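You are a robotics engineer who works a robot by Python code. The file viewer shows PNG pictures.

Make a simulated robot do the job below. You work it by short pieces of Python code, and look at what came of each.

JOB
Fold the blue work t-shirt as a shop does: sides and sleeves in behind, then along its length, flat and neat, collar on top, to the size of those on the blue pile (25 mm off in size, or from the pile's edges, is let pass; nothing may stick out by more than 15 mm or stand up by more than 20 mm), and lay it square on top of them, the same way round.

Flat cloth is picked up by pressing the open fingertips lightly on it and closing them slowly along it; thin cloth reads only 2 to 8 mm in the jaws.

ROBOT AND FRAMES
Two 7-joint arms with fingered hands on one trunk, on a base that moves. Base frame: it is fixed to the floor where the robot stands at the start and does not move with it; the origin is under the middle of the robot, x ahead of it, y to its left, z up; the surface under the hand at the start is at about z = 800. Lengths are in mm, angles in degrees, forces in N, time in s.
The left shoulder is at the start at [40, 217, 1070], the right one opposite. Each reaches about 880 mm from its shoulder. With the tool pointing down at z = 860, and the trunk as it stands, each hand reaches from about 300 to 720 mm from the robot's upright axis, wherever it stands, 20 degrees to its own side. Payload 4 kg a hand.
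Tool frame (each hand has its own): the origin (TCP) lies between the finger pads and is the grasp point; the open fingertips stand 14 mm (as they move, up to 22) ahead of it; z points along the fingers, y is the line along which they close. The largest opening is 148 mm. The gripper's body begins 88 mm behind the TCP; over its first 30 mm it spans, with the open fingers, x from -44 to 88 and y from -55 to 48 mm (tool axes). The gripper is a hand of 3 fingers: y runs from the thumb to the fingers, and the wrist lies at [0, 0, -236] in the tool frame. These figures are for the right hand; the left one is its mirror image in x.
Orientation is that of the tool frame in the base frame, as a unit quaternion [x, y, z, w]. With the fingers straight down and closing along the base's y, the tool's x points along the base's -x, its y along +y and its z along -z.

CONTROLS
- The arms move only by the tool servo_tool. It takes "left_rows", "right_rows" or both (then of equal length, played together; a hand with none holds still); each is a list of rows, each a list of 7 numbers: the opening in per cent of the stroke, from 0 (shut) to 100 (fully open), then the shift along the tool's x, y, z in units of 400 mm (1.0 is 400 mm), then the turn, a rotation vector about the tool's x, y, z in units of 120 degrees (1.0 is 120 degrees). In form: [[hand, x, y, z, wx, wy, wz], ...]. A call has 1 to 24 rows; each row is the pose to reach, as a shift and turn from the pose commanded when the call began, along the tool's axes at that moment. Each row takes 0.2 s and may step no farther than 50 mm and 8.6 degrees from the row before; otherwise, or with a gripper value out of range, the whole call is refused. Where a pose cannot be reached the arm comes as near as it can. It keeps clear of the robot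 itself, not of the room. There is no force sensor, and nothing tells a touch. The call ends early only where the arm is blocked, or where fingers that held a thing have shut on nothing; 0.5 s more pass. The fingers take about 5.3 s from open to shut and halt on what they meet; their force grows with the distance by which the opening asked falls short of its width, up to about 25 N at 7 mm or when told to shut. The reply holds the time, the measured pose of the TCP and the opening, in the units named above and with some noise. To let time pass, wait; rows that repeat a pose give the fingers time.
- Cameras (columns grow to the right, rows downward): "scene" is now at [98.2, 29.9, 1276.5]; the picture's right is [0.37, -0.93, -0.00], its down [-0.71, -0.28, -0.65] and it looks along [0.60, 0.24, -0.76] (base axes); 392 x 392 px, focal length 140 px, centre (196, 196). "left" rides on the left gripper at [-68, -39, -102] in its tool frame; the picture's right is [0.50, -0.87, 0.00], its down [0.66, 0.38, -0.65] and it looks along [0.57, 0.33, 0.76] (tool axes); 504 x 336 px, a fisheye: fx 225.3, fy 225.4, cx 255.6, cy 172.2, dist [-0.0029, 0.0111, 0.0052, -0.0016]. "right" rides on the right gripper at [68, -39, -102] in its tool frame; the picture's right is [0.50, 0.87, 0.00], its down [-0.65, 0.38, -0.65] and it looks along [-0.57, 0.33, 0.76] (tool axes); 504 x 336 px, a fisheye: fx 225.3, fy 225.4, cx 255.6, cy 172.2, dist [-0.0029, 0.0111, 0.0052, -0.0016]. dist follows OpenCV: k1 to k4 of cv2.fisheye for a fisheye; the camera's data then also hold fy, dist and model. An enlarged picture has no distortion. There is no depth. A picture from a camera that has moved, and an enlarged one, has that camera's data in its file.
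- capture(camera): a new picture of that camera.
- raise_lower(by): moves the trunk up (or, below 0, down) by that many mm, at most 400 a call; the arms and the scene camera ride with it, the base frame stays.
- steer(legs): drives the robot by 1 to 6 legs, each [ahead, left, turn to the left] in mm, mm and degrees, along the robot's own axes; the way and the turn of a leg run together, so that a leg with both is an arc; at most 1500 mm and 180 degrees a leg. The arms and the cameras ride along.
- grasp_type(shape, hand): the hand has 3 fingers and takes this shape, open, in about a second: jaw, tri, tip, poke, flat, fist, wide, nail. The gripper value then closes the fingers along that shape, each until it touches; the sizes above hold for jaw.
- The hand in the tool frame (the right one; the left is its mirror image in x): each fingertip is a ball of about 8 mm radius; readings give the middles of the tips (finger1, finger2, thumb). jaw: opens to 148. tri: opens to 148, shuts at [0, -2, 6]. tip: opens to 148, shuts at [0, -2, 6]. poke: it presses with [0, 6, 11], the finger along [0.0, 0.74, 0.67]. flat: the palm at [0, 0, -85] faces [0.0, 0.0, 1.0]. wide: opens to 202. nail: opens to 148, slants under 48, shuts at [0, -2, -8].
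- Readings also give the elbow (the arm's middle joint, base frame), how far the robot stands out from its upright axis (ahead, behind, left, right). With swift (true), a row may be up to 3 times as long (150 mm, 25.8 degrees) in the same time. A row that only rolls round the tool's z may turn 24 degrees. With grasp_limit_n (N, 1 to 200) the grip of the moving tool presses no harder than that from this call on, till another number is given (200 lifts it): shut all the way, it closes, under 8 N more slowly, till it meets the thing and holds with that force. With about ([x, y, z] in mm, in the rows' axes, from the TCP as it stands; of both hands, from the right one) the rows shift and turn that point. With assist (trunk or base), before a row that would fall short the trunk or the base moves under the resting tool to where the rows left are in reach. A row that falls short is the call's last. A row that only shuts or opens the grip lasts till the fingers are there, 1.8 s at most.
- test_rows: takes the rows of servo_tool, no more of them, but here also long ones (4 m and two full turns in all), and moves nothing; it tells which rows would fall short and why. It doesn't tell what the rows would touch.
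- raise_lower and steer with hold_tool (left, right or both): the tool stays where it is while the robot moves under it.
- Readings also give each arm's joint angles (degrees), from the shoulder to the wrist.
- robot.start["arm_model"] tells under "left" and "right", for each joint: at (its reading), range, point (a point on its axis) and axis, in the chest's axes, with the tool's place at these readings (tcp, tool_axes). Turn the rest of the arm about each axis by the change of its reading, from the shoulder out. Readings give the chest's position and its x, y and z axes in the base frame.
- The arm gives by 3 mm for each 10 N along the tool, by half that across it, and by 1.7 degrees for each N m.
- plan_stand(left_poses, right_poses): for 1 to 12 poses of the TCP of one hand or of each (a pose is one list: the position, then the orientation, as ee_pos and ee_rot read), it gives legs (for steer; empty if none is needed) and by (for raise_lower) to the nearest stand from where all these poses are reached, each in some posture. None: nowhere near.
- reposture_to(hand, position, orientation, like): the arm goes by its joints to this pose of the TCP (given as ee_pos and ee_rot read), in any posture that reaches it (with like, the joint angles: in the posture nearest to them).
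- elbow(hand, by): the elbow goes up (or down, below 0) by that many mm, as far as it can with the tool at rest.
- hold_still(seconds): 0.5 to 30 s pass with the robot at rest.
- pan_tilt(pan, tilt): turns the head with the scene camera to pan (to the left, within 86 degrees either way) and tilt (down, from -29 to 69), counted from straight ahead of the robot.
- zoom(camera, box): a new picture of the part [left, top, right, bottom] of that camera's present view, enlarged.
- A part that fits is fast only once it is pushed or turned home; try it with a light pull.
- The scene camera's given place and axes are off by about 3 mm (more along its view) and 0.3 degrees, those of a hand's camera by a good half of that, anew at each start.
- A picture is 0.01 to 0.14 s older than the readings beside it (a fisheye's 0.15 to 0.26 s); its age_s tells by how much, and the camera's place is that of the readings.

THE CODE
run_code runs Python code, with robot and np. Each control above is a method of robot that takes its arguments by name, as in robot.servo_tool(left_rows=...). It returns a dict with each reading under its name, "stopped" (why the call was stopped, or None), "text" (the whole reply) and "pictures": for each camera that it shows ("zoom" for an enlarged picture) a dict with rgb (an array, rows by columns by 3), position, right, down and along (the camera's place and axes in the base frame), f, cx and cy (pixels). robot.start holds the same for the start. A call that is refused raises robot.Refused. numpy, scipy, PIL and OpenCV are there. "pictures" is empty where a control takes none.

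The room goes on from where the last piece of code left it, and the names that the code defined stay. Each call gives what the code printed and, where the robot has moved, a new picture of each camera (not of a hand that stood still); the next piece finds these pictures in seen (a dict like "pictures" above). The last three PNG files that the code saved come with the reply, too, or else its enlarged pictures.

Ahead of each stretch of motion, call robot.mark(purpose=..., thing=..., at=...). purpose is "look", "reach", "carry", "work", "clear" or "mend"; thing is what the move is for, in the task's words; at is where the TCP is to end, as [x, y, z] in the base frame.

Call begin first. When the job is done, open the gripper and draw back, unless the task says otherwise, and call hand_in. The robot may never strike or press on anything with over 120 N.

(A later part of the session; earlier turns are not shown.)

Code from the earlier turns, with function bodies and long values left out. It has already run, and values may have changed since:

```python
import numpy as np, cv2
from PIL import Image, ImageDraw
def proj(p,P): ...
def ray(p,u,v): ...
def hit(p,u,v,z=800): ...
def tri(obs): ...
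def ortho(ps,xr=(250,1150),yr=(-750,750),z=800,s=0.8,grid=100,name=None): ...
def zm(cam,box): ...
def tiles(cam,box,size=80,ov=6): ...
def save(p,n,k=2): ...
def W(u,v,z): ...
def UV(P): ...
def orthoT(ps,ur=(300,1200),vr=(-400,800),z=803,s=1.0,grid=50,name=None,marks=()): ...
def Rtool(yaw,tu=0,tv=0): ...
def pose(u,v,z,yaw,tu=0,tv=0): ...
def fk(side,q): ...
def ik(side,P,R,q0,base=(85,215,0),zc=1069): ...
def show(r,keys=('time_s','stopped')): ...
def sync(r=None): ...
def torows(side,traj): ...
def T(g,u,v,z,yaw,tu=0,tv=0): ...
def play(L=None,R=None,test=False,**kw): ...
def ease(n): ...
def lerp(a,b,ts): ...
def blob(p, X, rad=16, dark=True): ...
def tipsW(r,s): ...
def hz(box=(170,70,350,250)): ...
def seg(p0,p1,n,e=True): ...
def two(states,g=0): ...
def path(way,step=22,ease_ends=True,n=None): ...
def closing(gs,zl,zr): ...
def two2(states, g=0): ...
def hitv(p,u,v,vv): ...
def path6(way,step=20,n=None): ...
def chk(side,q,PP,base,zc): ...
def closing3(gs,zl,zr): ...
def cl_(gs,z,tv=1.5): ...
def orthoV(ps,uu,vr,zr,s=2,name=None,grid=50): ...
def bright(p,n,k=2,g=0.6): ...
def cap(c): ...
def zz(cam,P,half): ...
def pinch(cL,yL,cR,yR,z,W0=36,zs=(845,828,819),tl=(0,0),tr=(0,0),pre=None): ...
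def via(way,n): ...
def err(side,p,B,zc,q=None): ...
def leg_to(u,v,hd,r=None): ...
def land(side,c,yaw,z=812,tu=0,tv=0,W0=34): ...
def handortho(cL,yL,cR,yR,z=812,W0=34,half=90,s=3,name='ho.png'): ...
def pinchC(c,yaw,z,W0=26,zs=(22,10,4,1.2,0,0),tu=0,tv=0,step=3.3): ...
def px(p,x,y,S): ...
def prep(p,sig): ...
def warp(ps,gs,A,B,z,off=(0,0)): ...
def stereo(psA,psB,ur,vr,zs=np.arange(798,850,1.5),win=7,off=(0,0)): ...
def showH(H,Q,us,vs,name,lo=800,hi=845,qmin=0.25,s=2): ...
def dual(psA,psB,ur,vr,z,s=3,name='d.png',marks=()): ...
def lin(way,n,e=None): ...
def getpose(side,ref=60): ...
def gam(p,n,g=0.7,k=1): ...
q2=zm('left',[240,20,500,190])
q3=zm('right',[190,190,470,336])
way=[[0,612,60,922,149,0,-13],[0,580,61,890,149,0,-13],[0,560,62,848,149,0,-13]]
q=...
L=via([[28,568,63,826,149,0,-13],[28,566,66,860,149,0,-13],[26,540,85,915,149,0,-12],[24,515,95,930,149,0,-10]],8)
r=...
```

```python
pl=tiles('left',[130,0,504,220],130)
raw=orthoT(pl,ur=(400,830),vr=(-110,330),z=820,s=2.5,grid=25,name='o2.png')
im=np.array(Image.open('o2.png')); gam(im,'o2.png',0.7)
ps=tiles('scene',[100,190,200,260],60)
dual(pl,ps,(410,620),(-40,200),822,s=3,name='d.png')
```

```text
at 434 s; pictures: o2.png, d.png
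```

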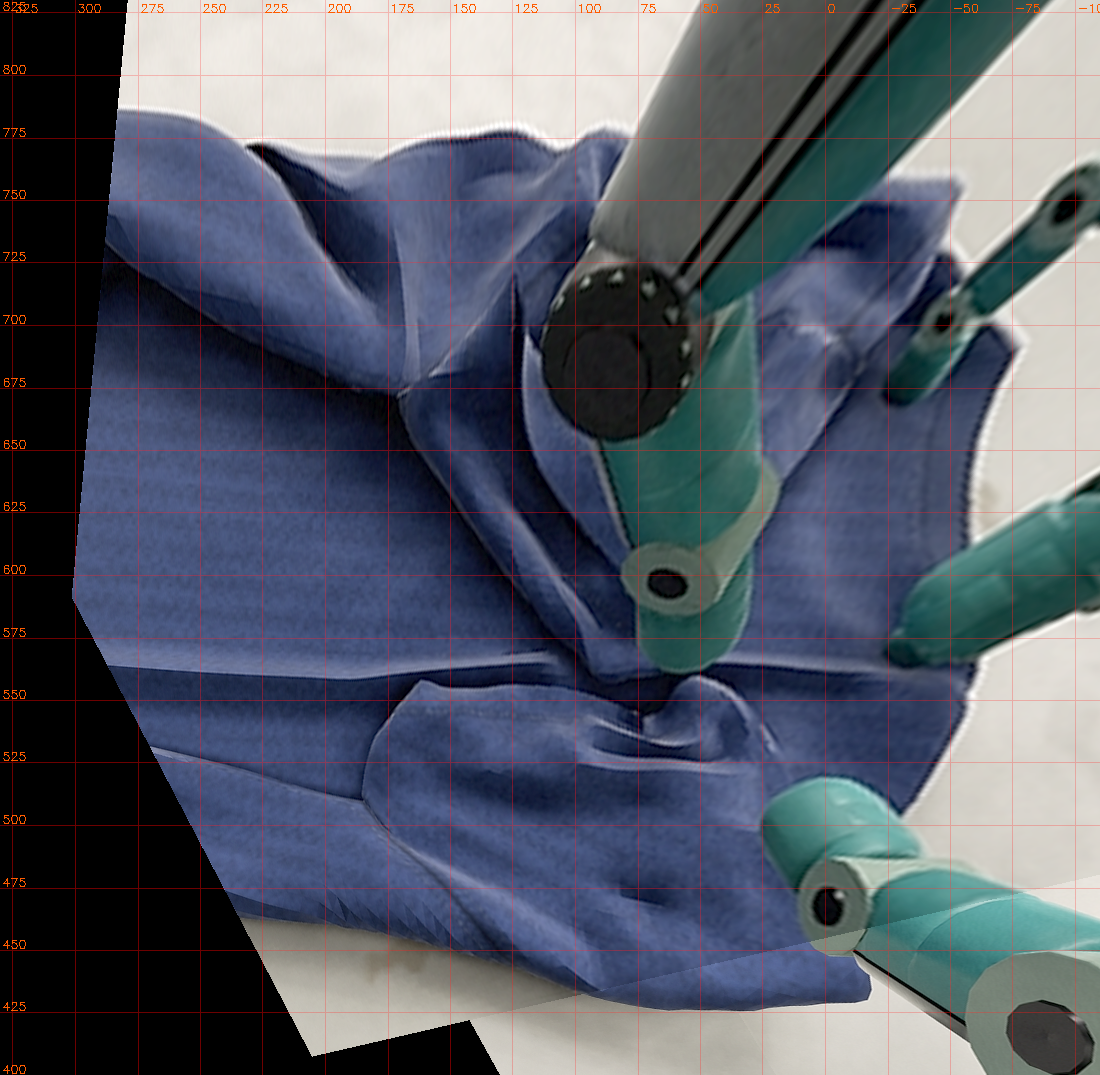

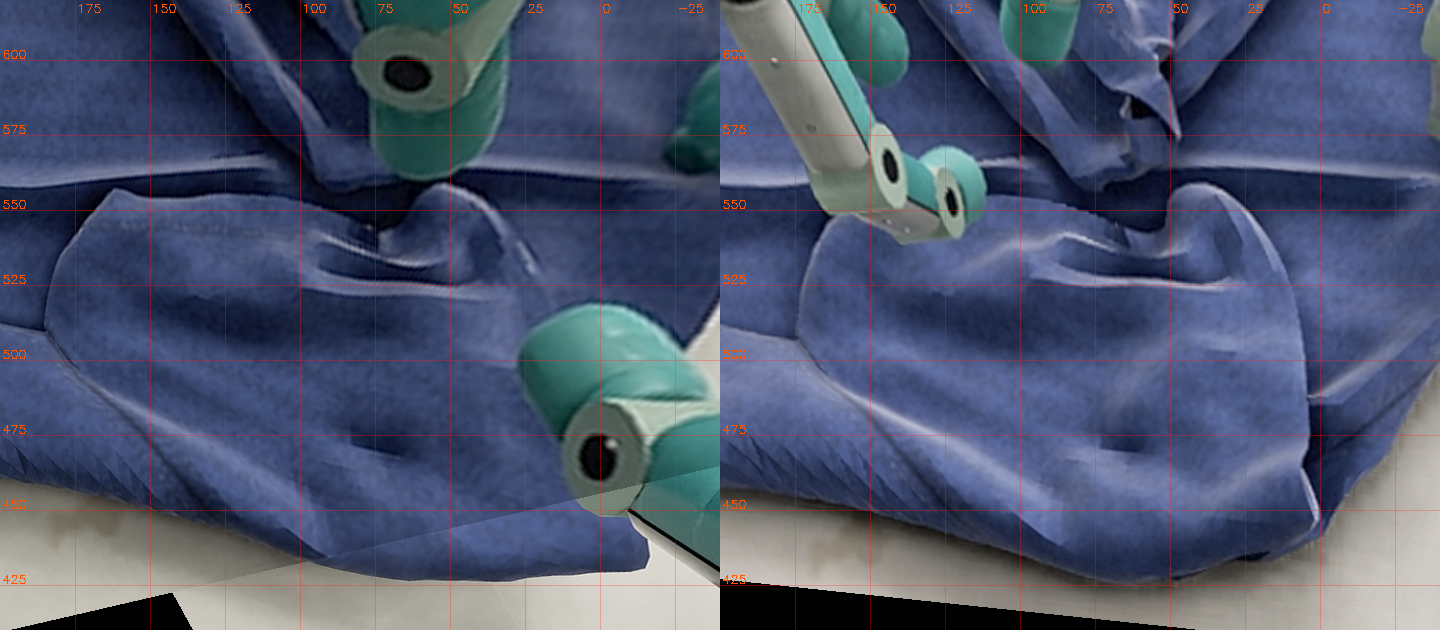

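```python
c=(524,50)
A=via([[24,515,95,930,149,0,-10],[23,520,70,885,118,0,-6],[22,524,50,848,92,0,-2]],10)
B=pinchC(c,92,819,W0=22,zs=(16,6,1.5,0,0),tv=-2)
r=play(A,None,test=True)
if 'every row' in r['text']:
    robot.mark(purpose="reach",thing="near sleeve, by its tip",at=[float(x) for x in W(524,50,819)])
    r=play(A+B[:5],None)
    a=cap('left'); gam(a,'h.png',0.7,2)
    q=zm('scene',[110,190,200,260]); gam(q,'z.png',0.7,2.5)
```

```text
every row is in reach
left fingertips at the last pose, as now bent (base frame): [[515.0, 29.0, 841.0], [513.0, -15.0, 842.0], [553.0, 5.0, 841.0]]
t 436.8 stopped None base [ 93.3 -32.3] -10.5 chest z 1149.4
left uvz [524.2  49.3 819.5] w 33.8 tips [[-20.7, 12.2, 6.0], [21.0, 12.1, 6.2], [-0.1, -24.8, 6.3]] q [87.1, 34.3, -104.6, 116.9, -126.2, 89.4, 65.8]
right uvz [633.8 -80.  816.8] w 110.8 tips [[55.4, 31.9, 5.3], [-55.7, 32.2, 6.8], [0.7, -64.0, 5.7]] q [83.1, 6.0, -96.9, 72.8, -126.0, 98.5, 121.4]
TEXT ["left joints allow a turn about the tool's z of: [250.0, -140.0]"]
at 437 s; pictures: scene, left, h.png, z.png
```

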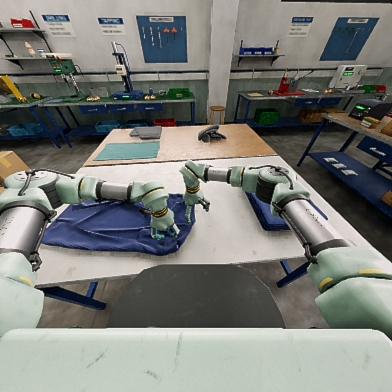

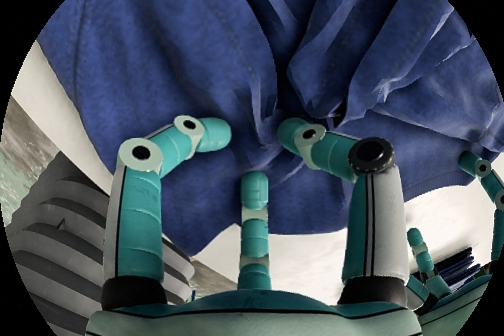

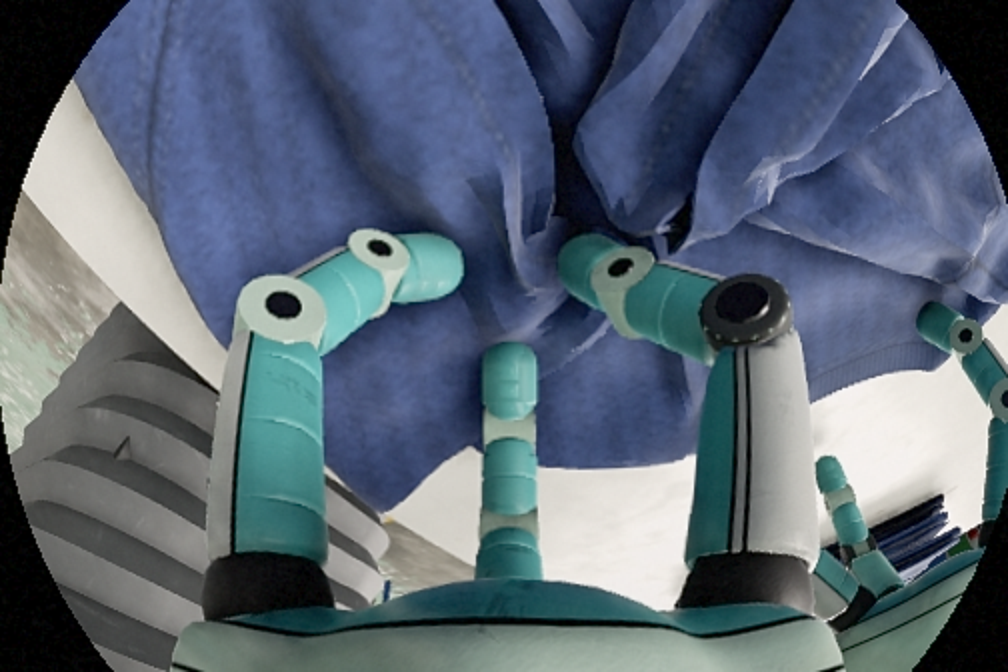

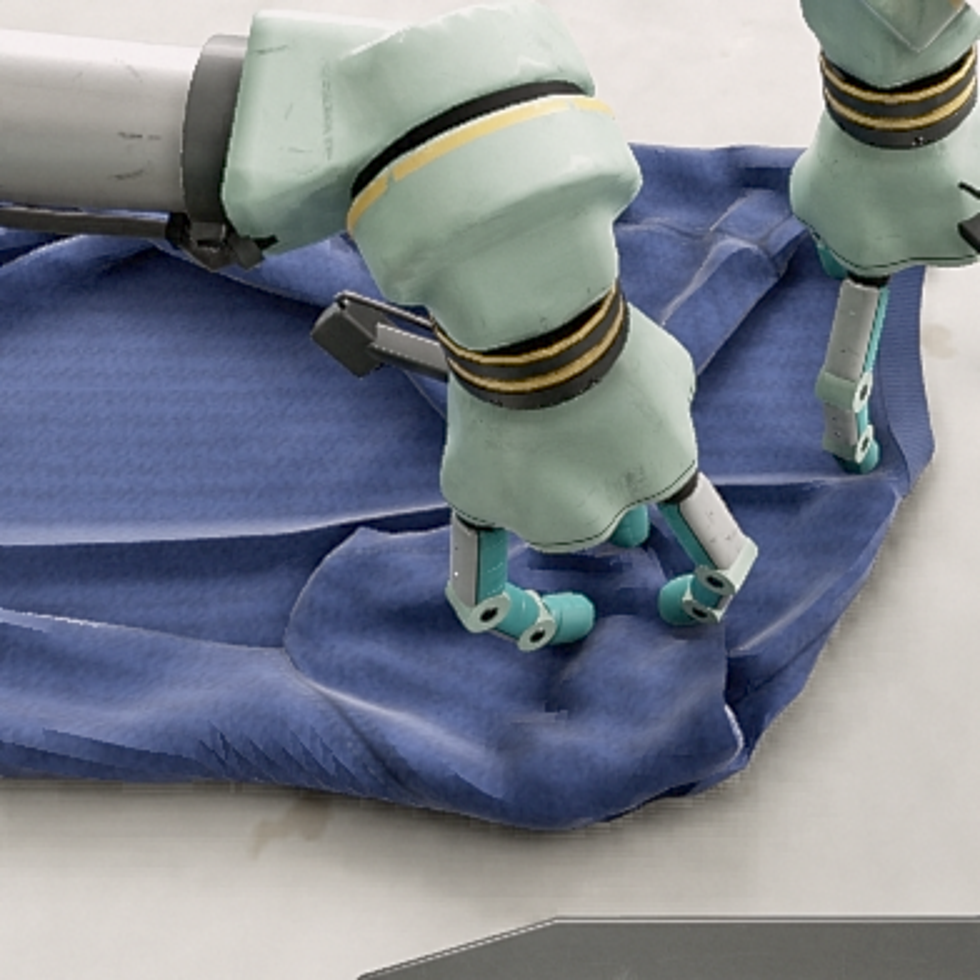

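```python
robot.mark(purpose="work",thing="near sleeve: pinch and lift it out straight",at=[float(x) for x in W(450,55,1060)])
L=B[5:]+via([[0,524,50,819,92,0,-2],[0,520,51,860,92,0,-3],[0,505,53,930,92,0,-5]],7)
r=play(L,None)
a=cap('left'); gam(a,'h.png',0.7,2)
q=zm('scene',[100,170,210,270]); gam(q,'z.png',0.7,2.5)
```

```text
t 441.4 stopped None base [ 93.3 -32.3] -10.5 chest z 1149.0
left uvz [504.9  52.4 929.9] w 17.7 tips [[-7.7, 3.6, 1.8], [6.9, 4.7, 1.4], [-0.2, -10.5, 2.4]] q [98.6, 38.7, -97.3, 124.8, -114.9, 95.4, 64.8]
right uvz [633.8 -79.7 816.7] w 110.5 tips [[55.4, 31.9, 5.3], [-55.7, 32.2, 6.8], [0.7, -64.0, 5.7]] q [83.2, 5.9, -96.9, 72.8, -125.9, 98.5, 121.3]
TEXT ["left joints allow a turn about the tool's z of: [240.0, -140.0]"]
at 442 s; pictures: scene, left, h.png, z.png
```

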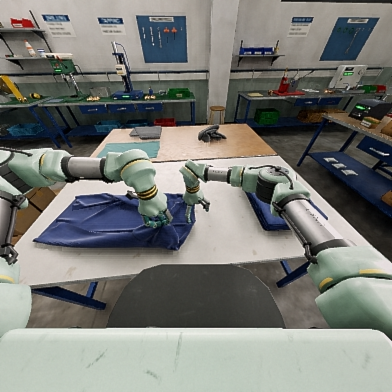

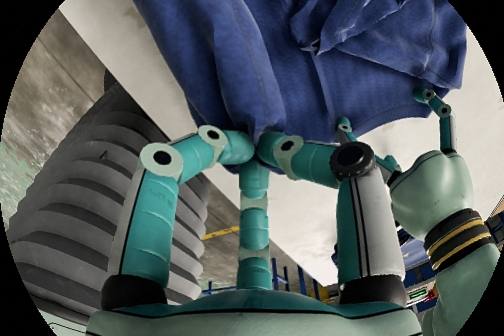

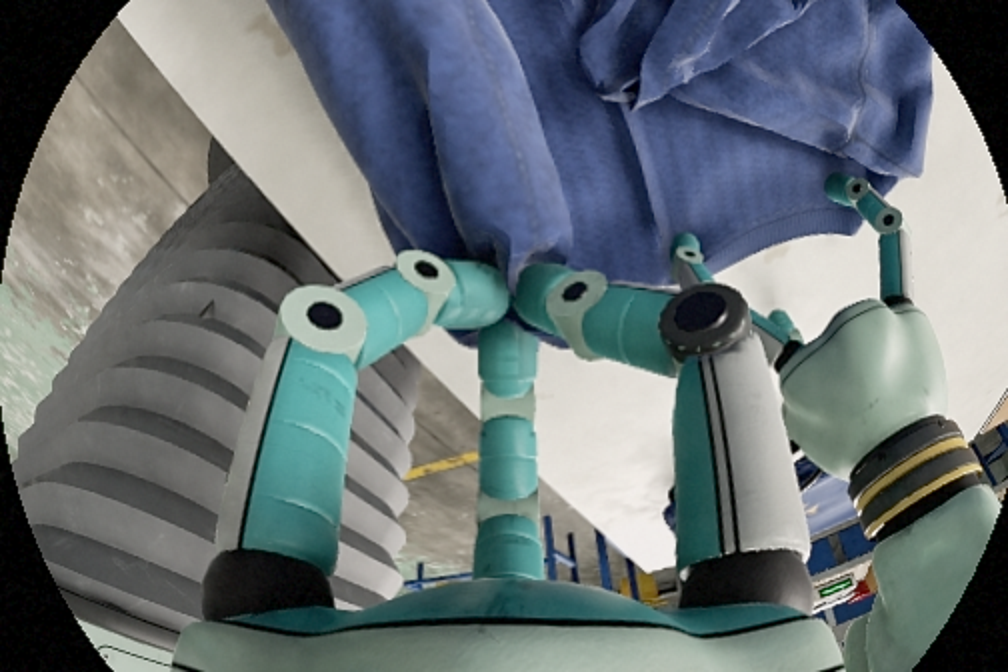

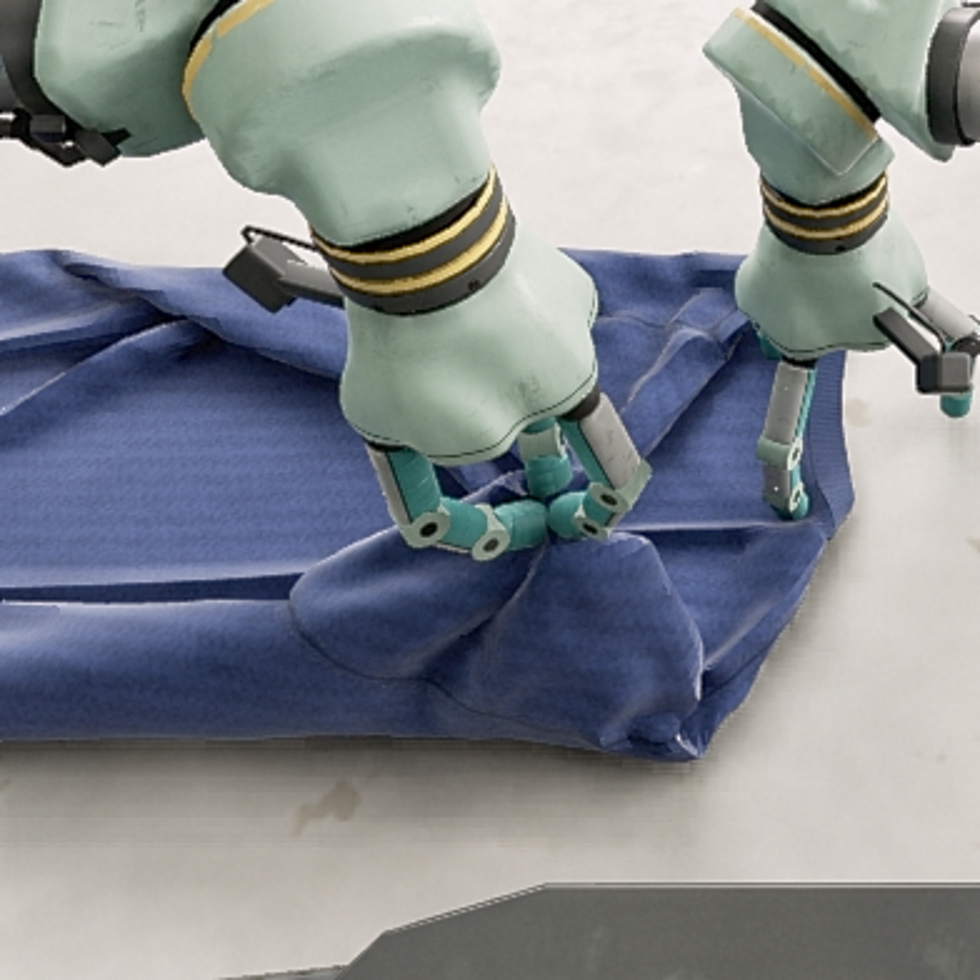

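```python
L=via([[0,505,53,930,92,0,-5],[0,462,55,1000,92,-6,-7],[0,418,56,1052,92,-12,-9]],9)
r=play(L,None,test=True)
if 'every row' in r['text']:
    r=play(L,None)
    a=cap('left'); b=cap('right')
    gam(np.concatenate([a['rgb'],b['rgb']],0),'h.png',0.8,2)
    ps=tiles('scene',[30,150,230,280],100)
    orthoT(ps,ur=(380,1000),vr=(-250,700),z=812,s=1.3,name='o.png')
```

```text
every row is in reach
left fingertips at the last pose, as now bent (base frame): [[417.0, 28.0, 1049.0], [417.0, 14.0, 1052.0], [430.0, 19.0, 1046.0]]
t 446.6 stopped None base [ 93.3 -32.3] -10.5 chest z 1149.0
left uvz [ 418.    54.3 1051.4] w 17.4 tips [[-7.7, 3.6, 1.8], [6.9, 4.7, 1.4], [-0.2, -10.5, 2.4]] q [107.1, 41.4, -82.8, 128.1, -90.1, 104.5, 63.2]
right uvz [633.7 -79.7 816.7] w 110.5 tips [[55.2, 31.7, 5.2], [-54.1, 31.8, 4.7], [0.7, -64.0, 5.7]] q [83.2, 5.9, -96.9, 72.7, -125.8, 98.6, 121.2]
TEXT ["left joints allow a turn about the tool's z of: [230.0, -110.0]"]
at 447 s; pictures: scene, left, h.png, o.png
```

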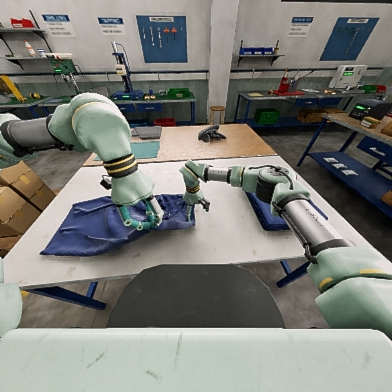

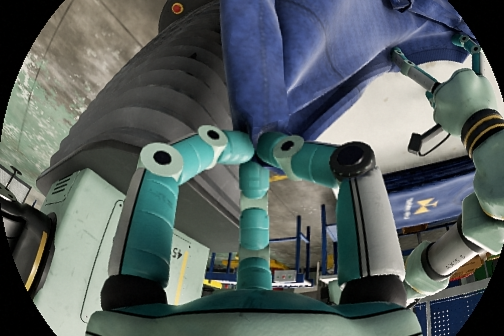

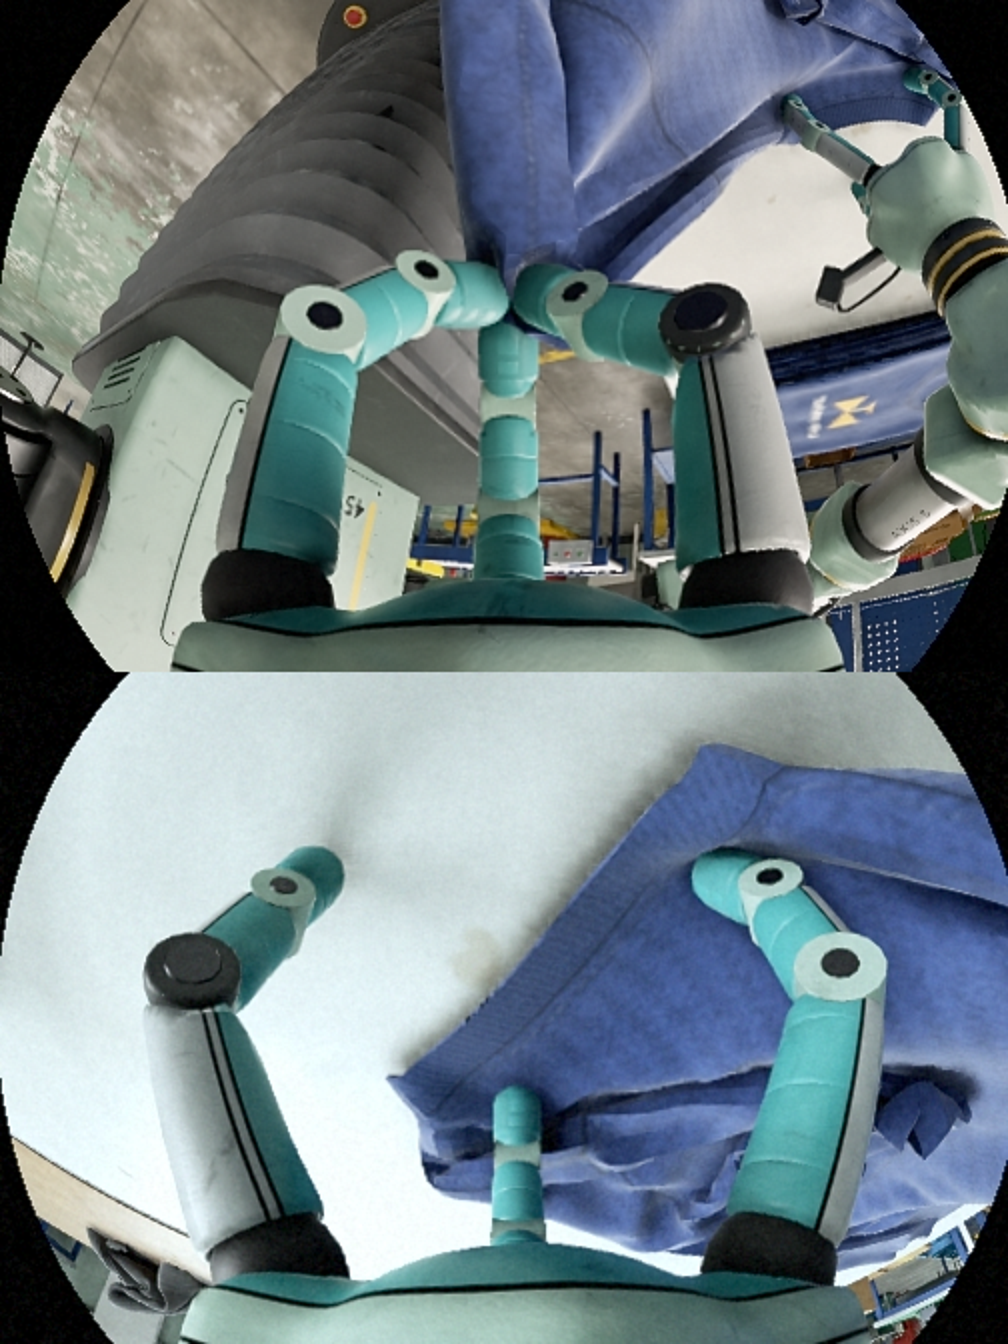

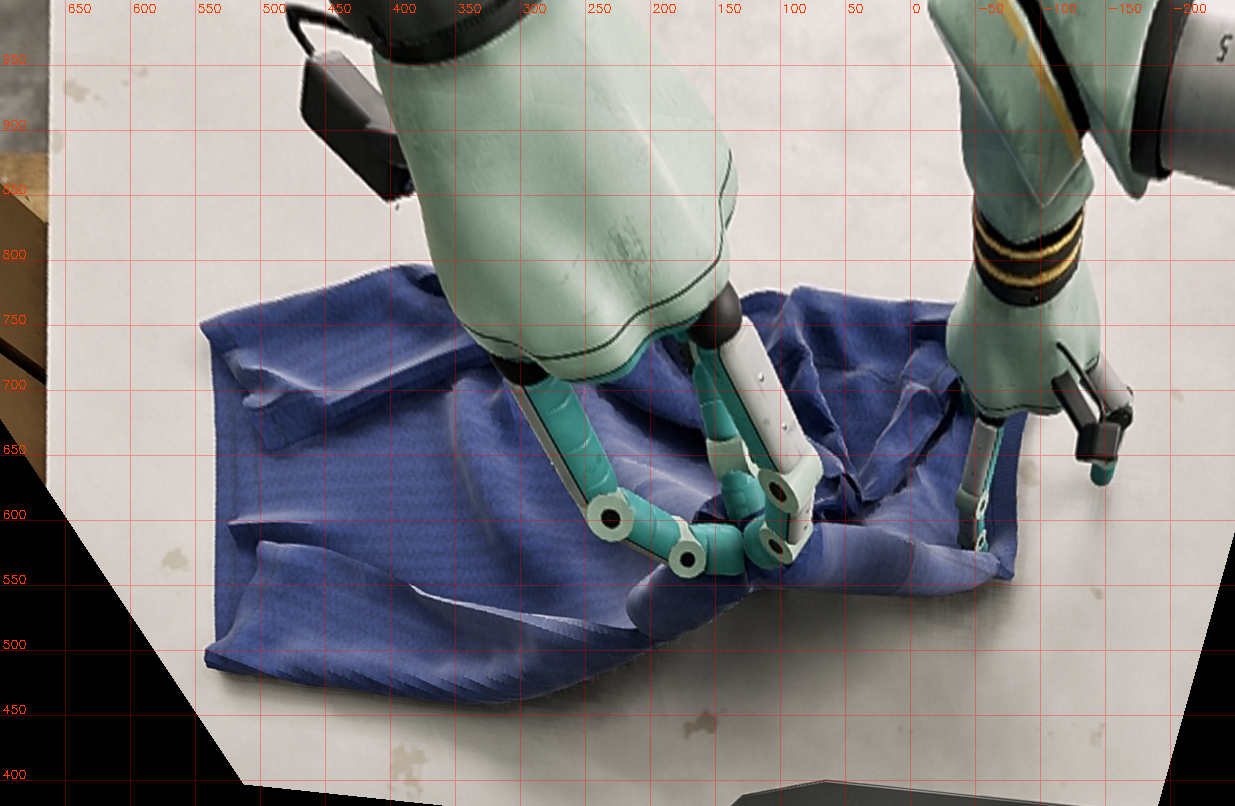

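```python
q=zm('scene',[140,185,195,230]); gam(q,'z.png',0.6,2.5)
q3=zm('right',[220,150,504,336]); gam(q3,'z3.png',0.7,2)
q2=zm('left',[330,0,504,120]); gam(q2,'z2.png',0.7,2)
```

```text
at 447 s; pictures: z.png, z3.png, z2.png
```

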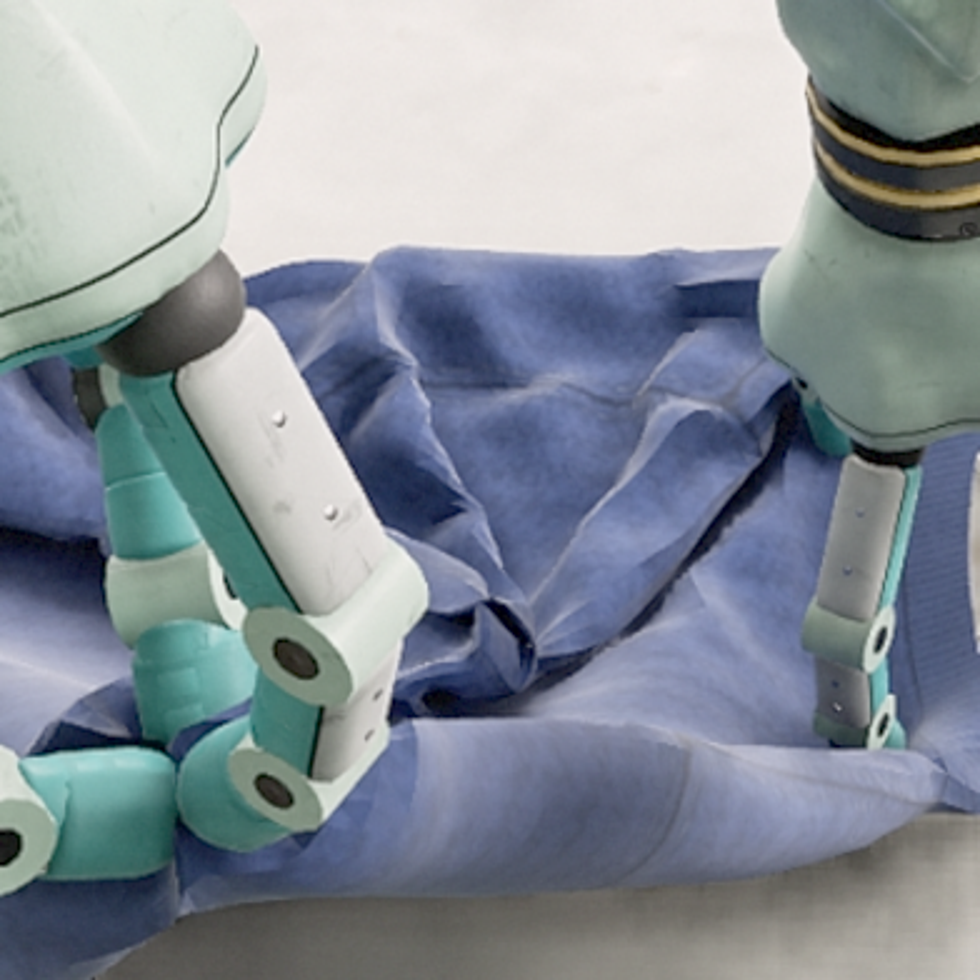

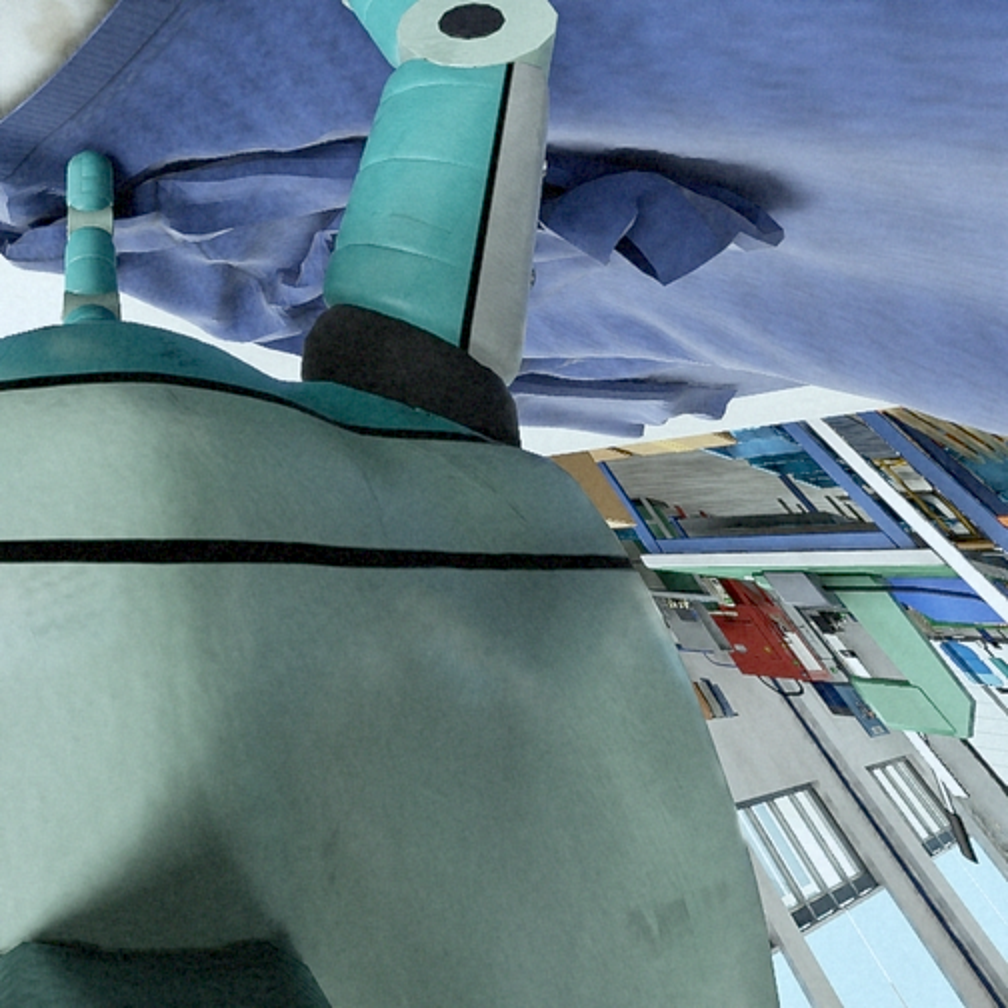

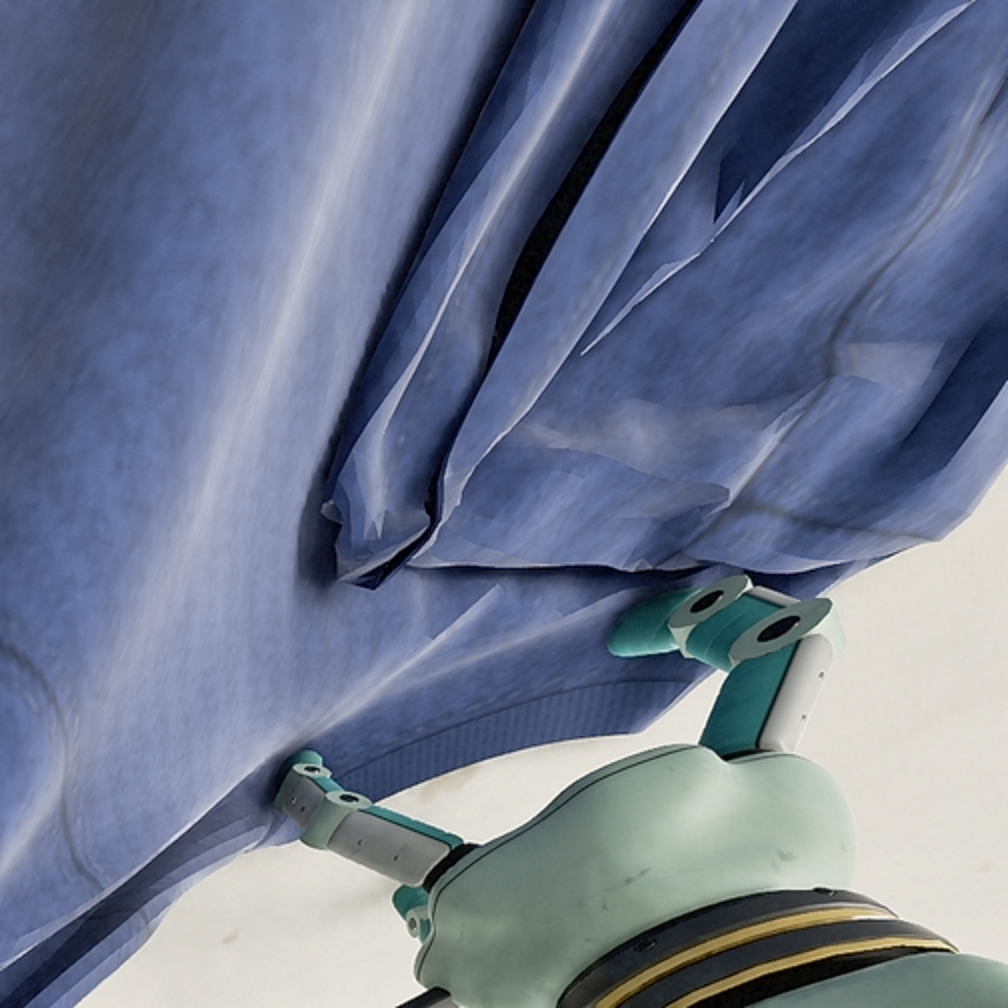

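```python
robot.mark(purpose="work",thing="near sleeve: fold it in over the back",at=[float(x) for x in W(684,53,840)])
L=via([[0,418,56,1052,92,-12,-9],[0,416,56,1012,92,-12,-10],[0,470,56,1008,92,-8,-11],[0,540,56,982,92,-4,-13],[0,600,56,945,92,0,-15]],14)
r=play(L,None,test=True)
if 'every row' in r['text']:
    r=play(L,None)
    a=cap('left'); b=cap('right')
    gam(np.concatenate([a['rgb'],b['rgb']],0),'h.png',0.8,2)
    ps=tiles('scene',[30,150,230,280],100)
    orthoT(ps,ur=(380,1000),vr=(-250,700),z=812,s=1.3,name='o.png')
```

```text
every row is in reach
left fingertips at the last pose, as now bent (base frame): [[599.0, 13.0, 941.0], [598.0, -1.0, 945.0], [613.0, 5.0, 942.0]]
t 449.8 stopped None base [ 93.3 -32.3] -10.5 chest z 1148.5
left uvz [600.2  55.3 944.2] w 17.4 tips [[-7.7, 3.6, 1.8], [6.9, 4.7, 1.4], [-0.2, -10.5, 2.4]] q [95.6, 41.4, -93.2, 105.3, -107.5, 89.8, 44.7]
right uvz [633.9 -79.8 816.7] w 110.0 tips [[55.4, 31.7, 4.8], [-54.6, 31.6, 6.2], [0.7, -64.0, 5.7]] q [83.2, 6.0, -96.9, 73.0, -126.0, 98.5, 121.4]
TEXT ["left joints allow a turn about the tool's z of: [210.0, -160.0]"]
at 451 s; pictures: scene, left, h.png, o.png
```

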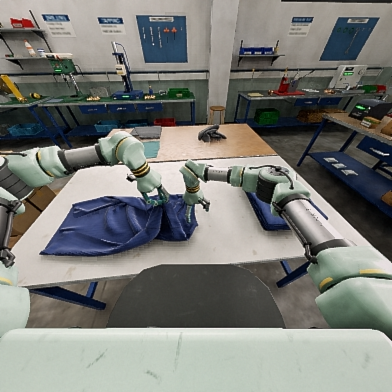

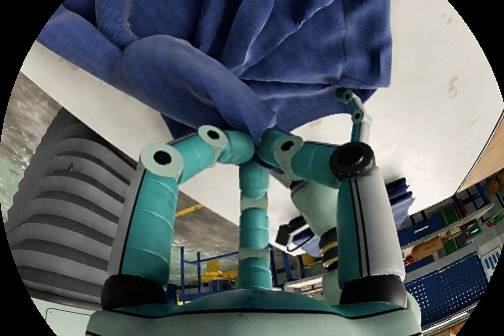

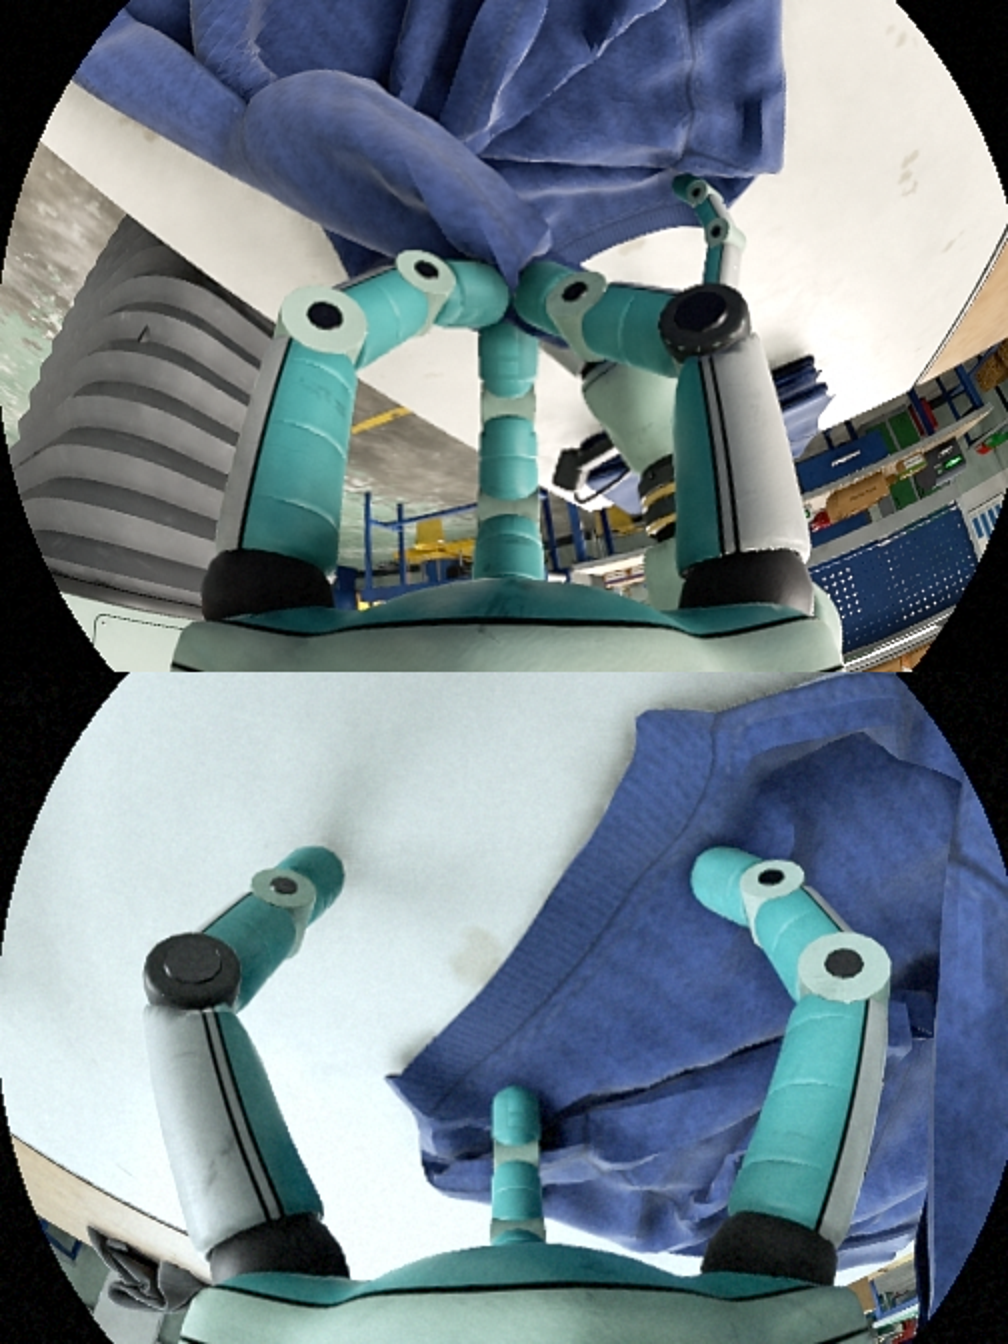

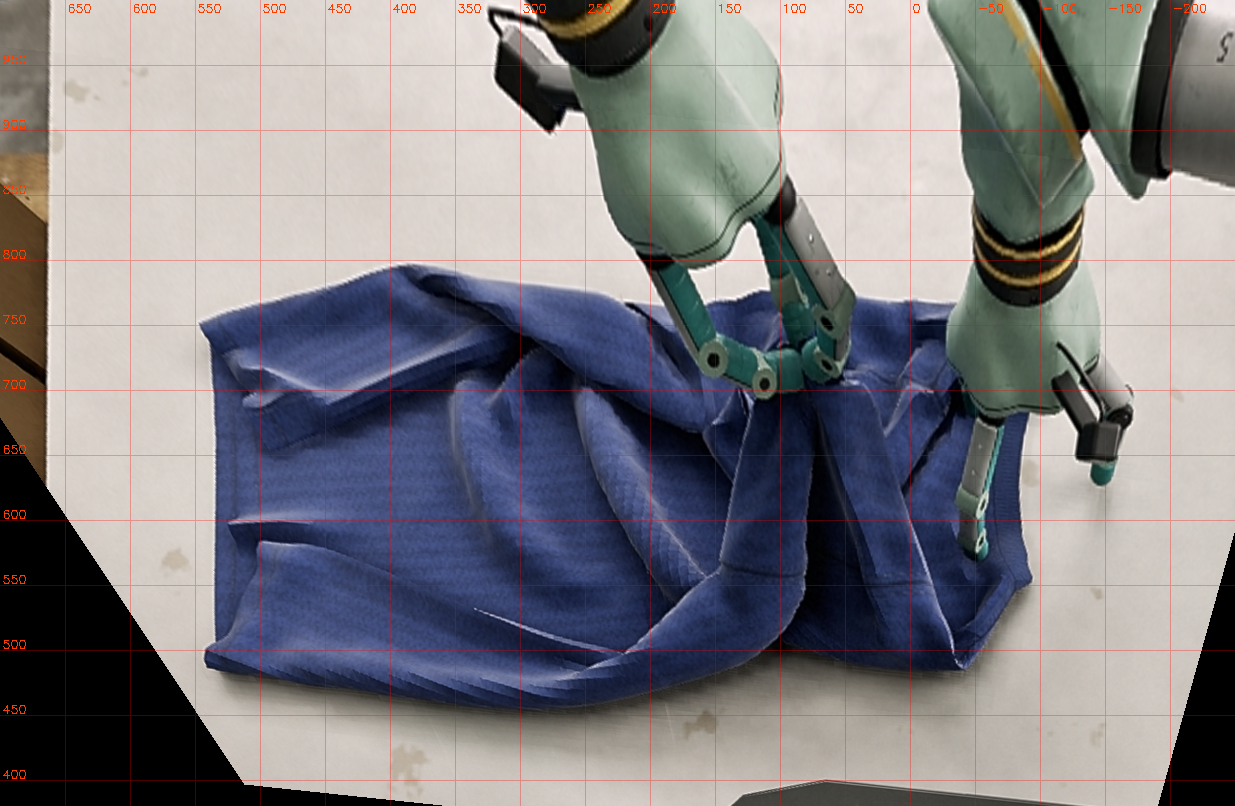

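```python
pr_=getpose('right',0)
n=10; e=ease(n)
R=[T(75,pr_[0],pr_[1]-85*k,814.4,pr_[3],pr_[4],pr_[5]) for k in e]
L=[T(0,600-4*k,56-88*k,945+6*k,92,0,-15) for k in e]
r=play(L,R,test=True)
if 'every row' in r['text']:
    robot.mark(purpose="work",thing="blue work t-shirt: draw the body straight",at=[float(x) for x in W(633,-165,814)])
    r=play(L,R)
    a=cap('left'); b=cap('right')
    gam(np.concatenate([a['rgb'],b['rgb']],0),'h.png',0.8,2)
    ps=tiles('scene',[30,150,240,280],100)
    orthoT(ps,ur=(380,1000),vr=(-300,650),z=812,s=1.3,name='o.png')
```

```text
every row is in reach
left fingertips at the last pose, as now bent (base frame): [[588.0, -74.0, 946.0], [587.0, -89.0, 951.0], [602.0, -83.0, 947.0]]
right fingertips at the last pose, as now bent (base frame): [[566.0, -182.0, 809.0], [675.0, -191.0, 809.0], [613.0, -282.0, 812.0]]
t 454.0 stopped None base [ 93.3 -32.3] -10.5 chest z 1148.5
left uvz [595.8 -32.3 950.1] w 17.4 tips [[-7.7, 3.6, 1.8], [6.9, 4.7, 1.4], [-0.2, -10.5, 2.4]] q [95.2, 29.1, -91.7, 101.1, -109.2, 89.8, 53.4]
right uvz [ 633.8 -166.   816.4] w 111.3 tips [[54.8, 32.0, 6.0], [-54.6, 31.6, 6.2], [0.7, -64.0, 5.7]] q [83.7, 17.6, -97.4, 80.0, -125.4, 97.1, 117.6]
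TEXT ["left joints allow a turn about the tool's z of: [220.0, -150.0]", "right joints allow a turn about the tool's z of: [70.0, -290.0]"]
at 454 s; pictures: scene, right, left, h.png, o.png
```

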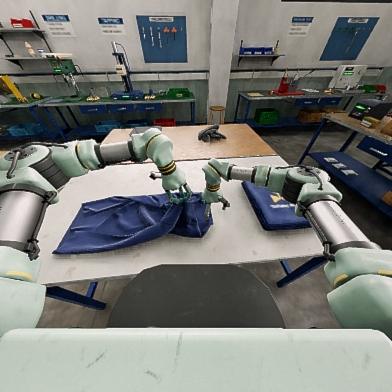

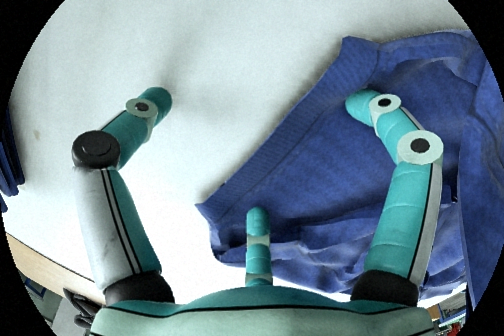

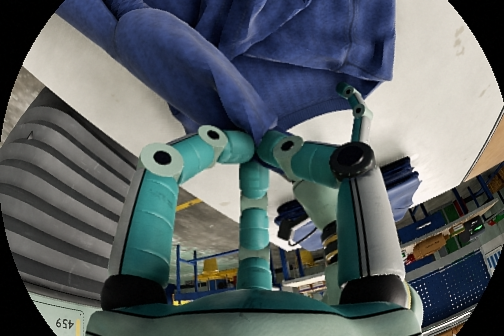

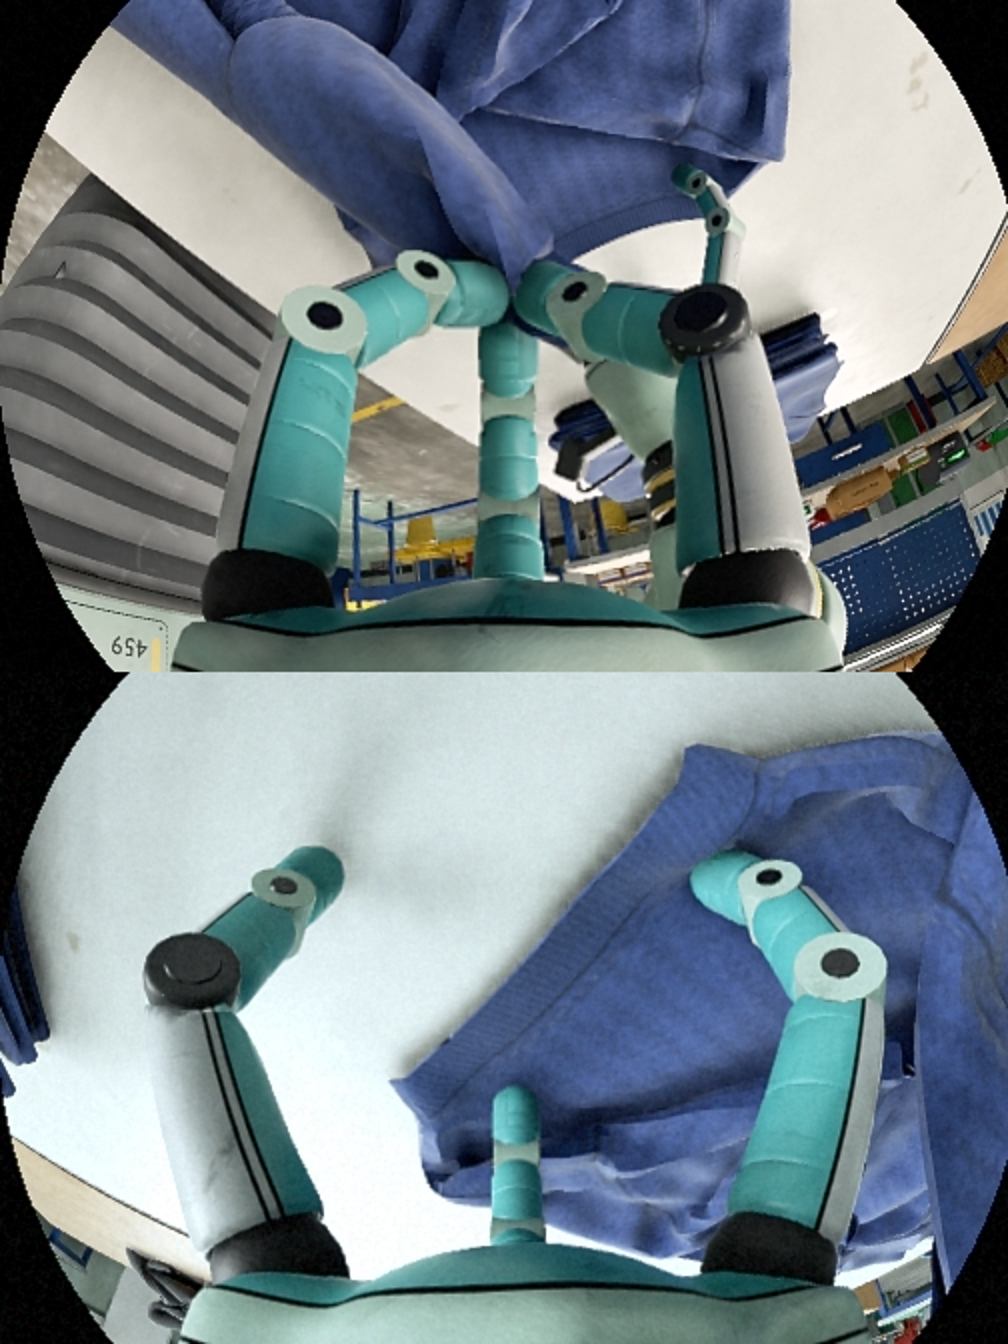

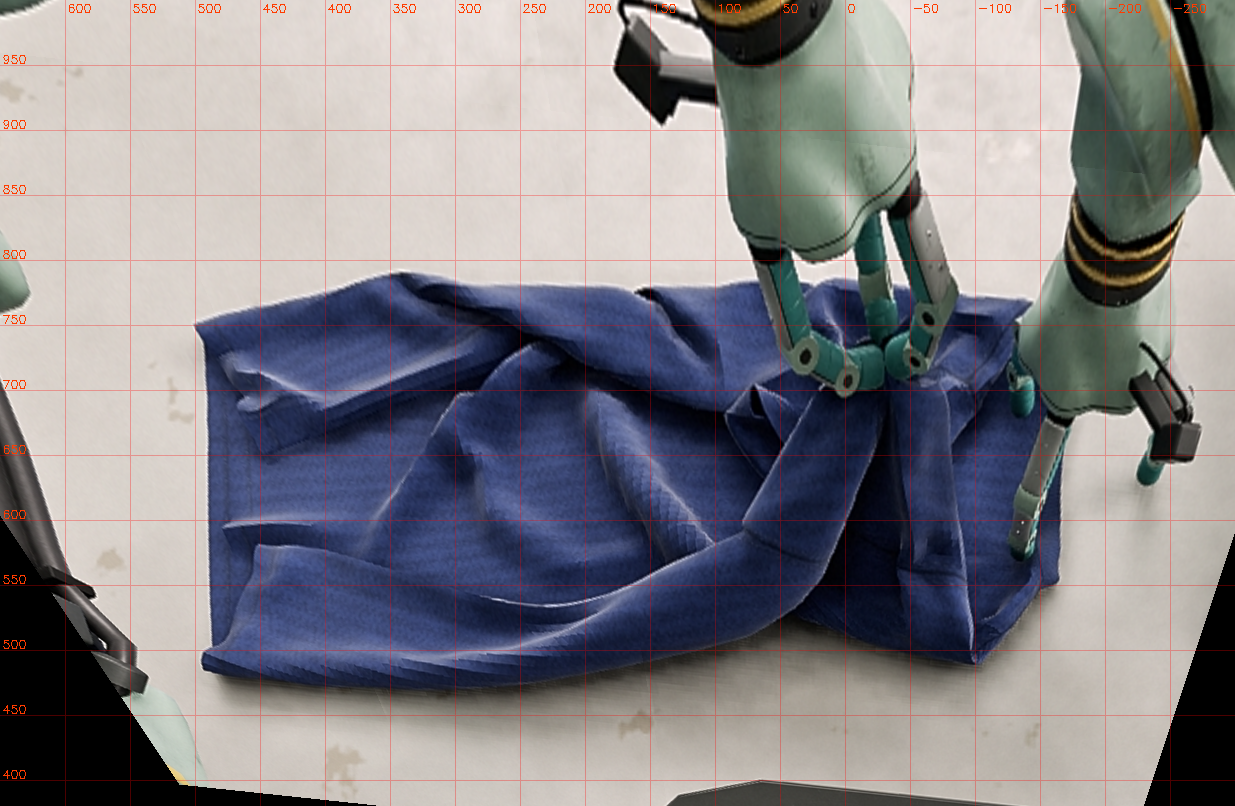

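```python
L=via([[0,596,-32,951,92,0,-15],[0,645,-28,908,92,0,-15],[0,680,-25,862,92,0,-15],[0,684,-25,848,92,0,-15]],9)
r=play(L,None,test=True)
if 'every row' in r['text']:
    robot.mark(purpose="work",thing="near sleeve: lay it on the back",at=[float(x) for x in W(684,-25,848)])
    r=play(L,None)
    a=cap('left'); b=cap('right')
    gam(np.concatenate([a['rgb'],b['rgb']],0),'h.png',0.8,2)
    ps=tiles('scene',[30,150,240,280],100)
    orthoT(ps,ur=(380,1000),vr=(-300,650),z=812,s=1.3,name='o.png')
```

```text
every row is in reach
left fingertips at the last pose, as now bent (base frame): [[676.0, -74.0, 843.0], [676.0, -88.0, 848.0], [690.0, -83.0, 844.0]]
t 456.3 stopped None base [ 93.3 -32.3] -10.5 chest z 1148.5
left uvz [684.4 -25.7 847.3] w 17.4 tips [[-7.7, 3.6, 1.8], [6.9, 4.7, 1.4], [-0.2, -10.5, 2.4]] q [85.2, 23.0, -94.9, 75.9, -108.7, 82.2, 36.1]
right uvz [ 634.  -166.1  816.2] w 110.8 tips [[54.8, 32.0, 6.0], [-54.6, 31.6, 6.2], [0.7, -64.0, 5.7]] q [83.7, 17.7, -97.3, 80.1, -125.4, 97.1, 117.6]
TEXT ["left joints allow a turn about the tool's z of: [200.0, -160.0]"]
at 456 s; pictures: scene, left, h.png, o.png
```

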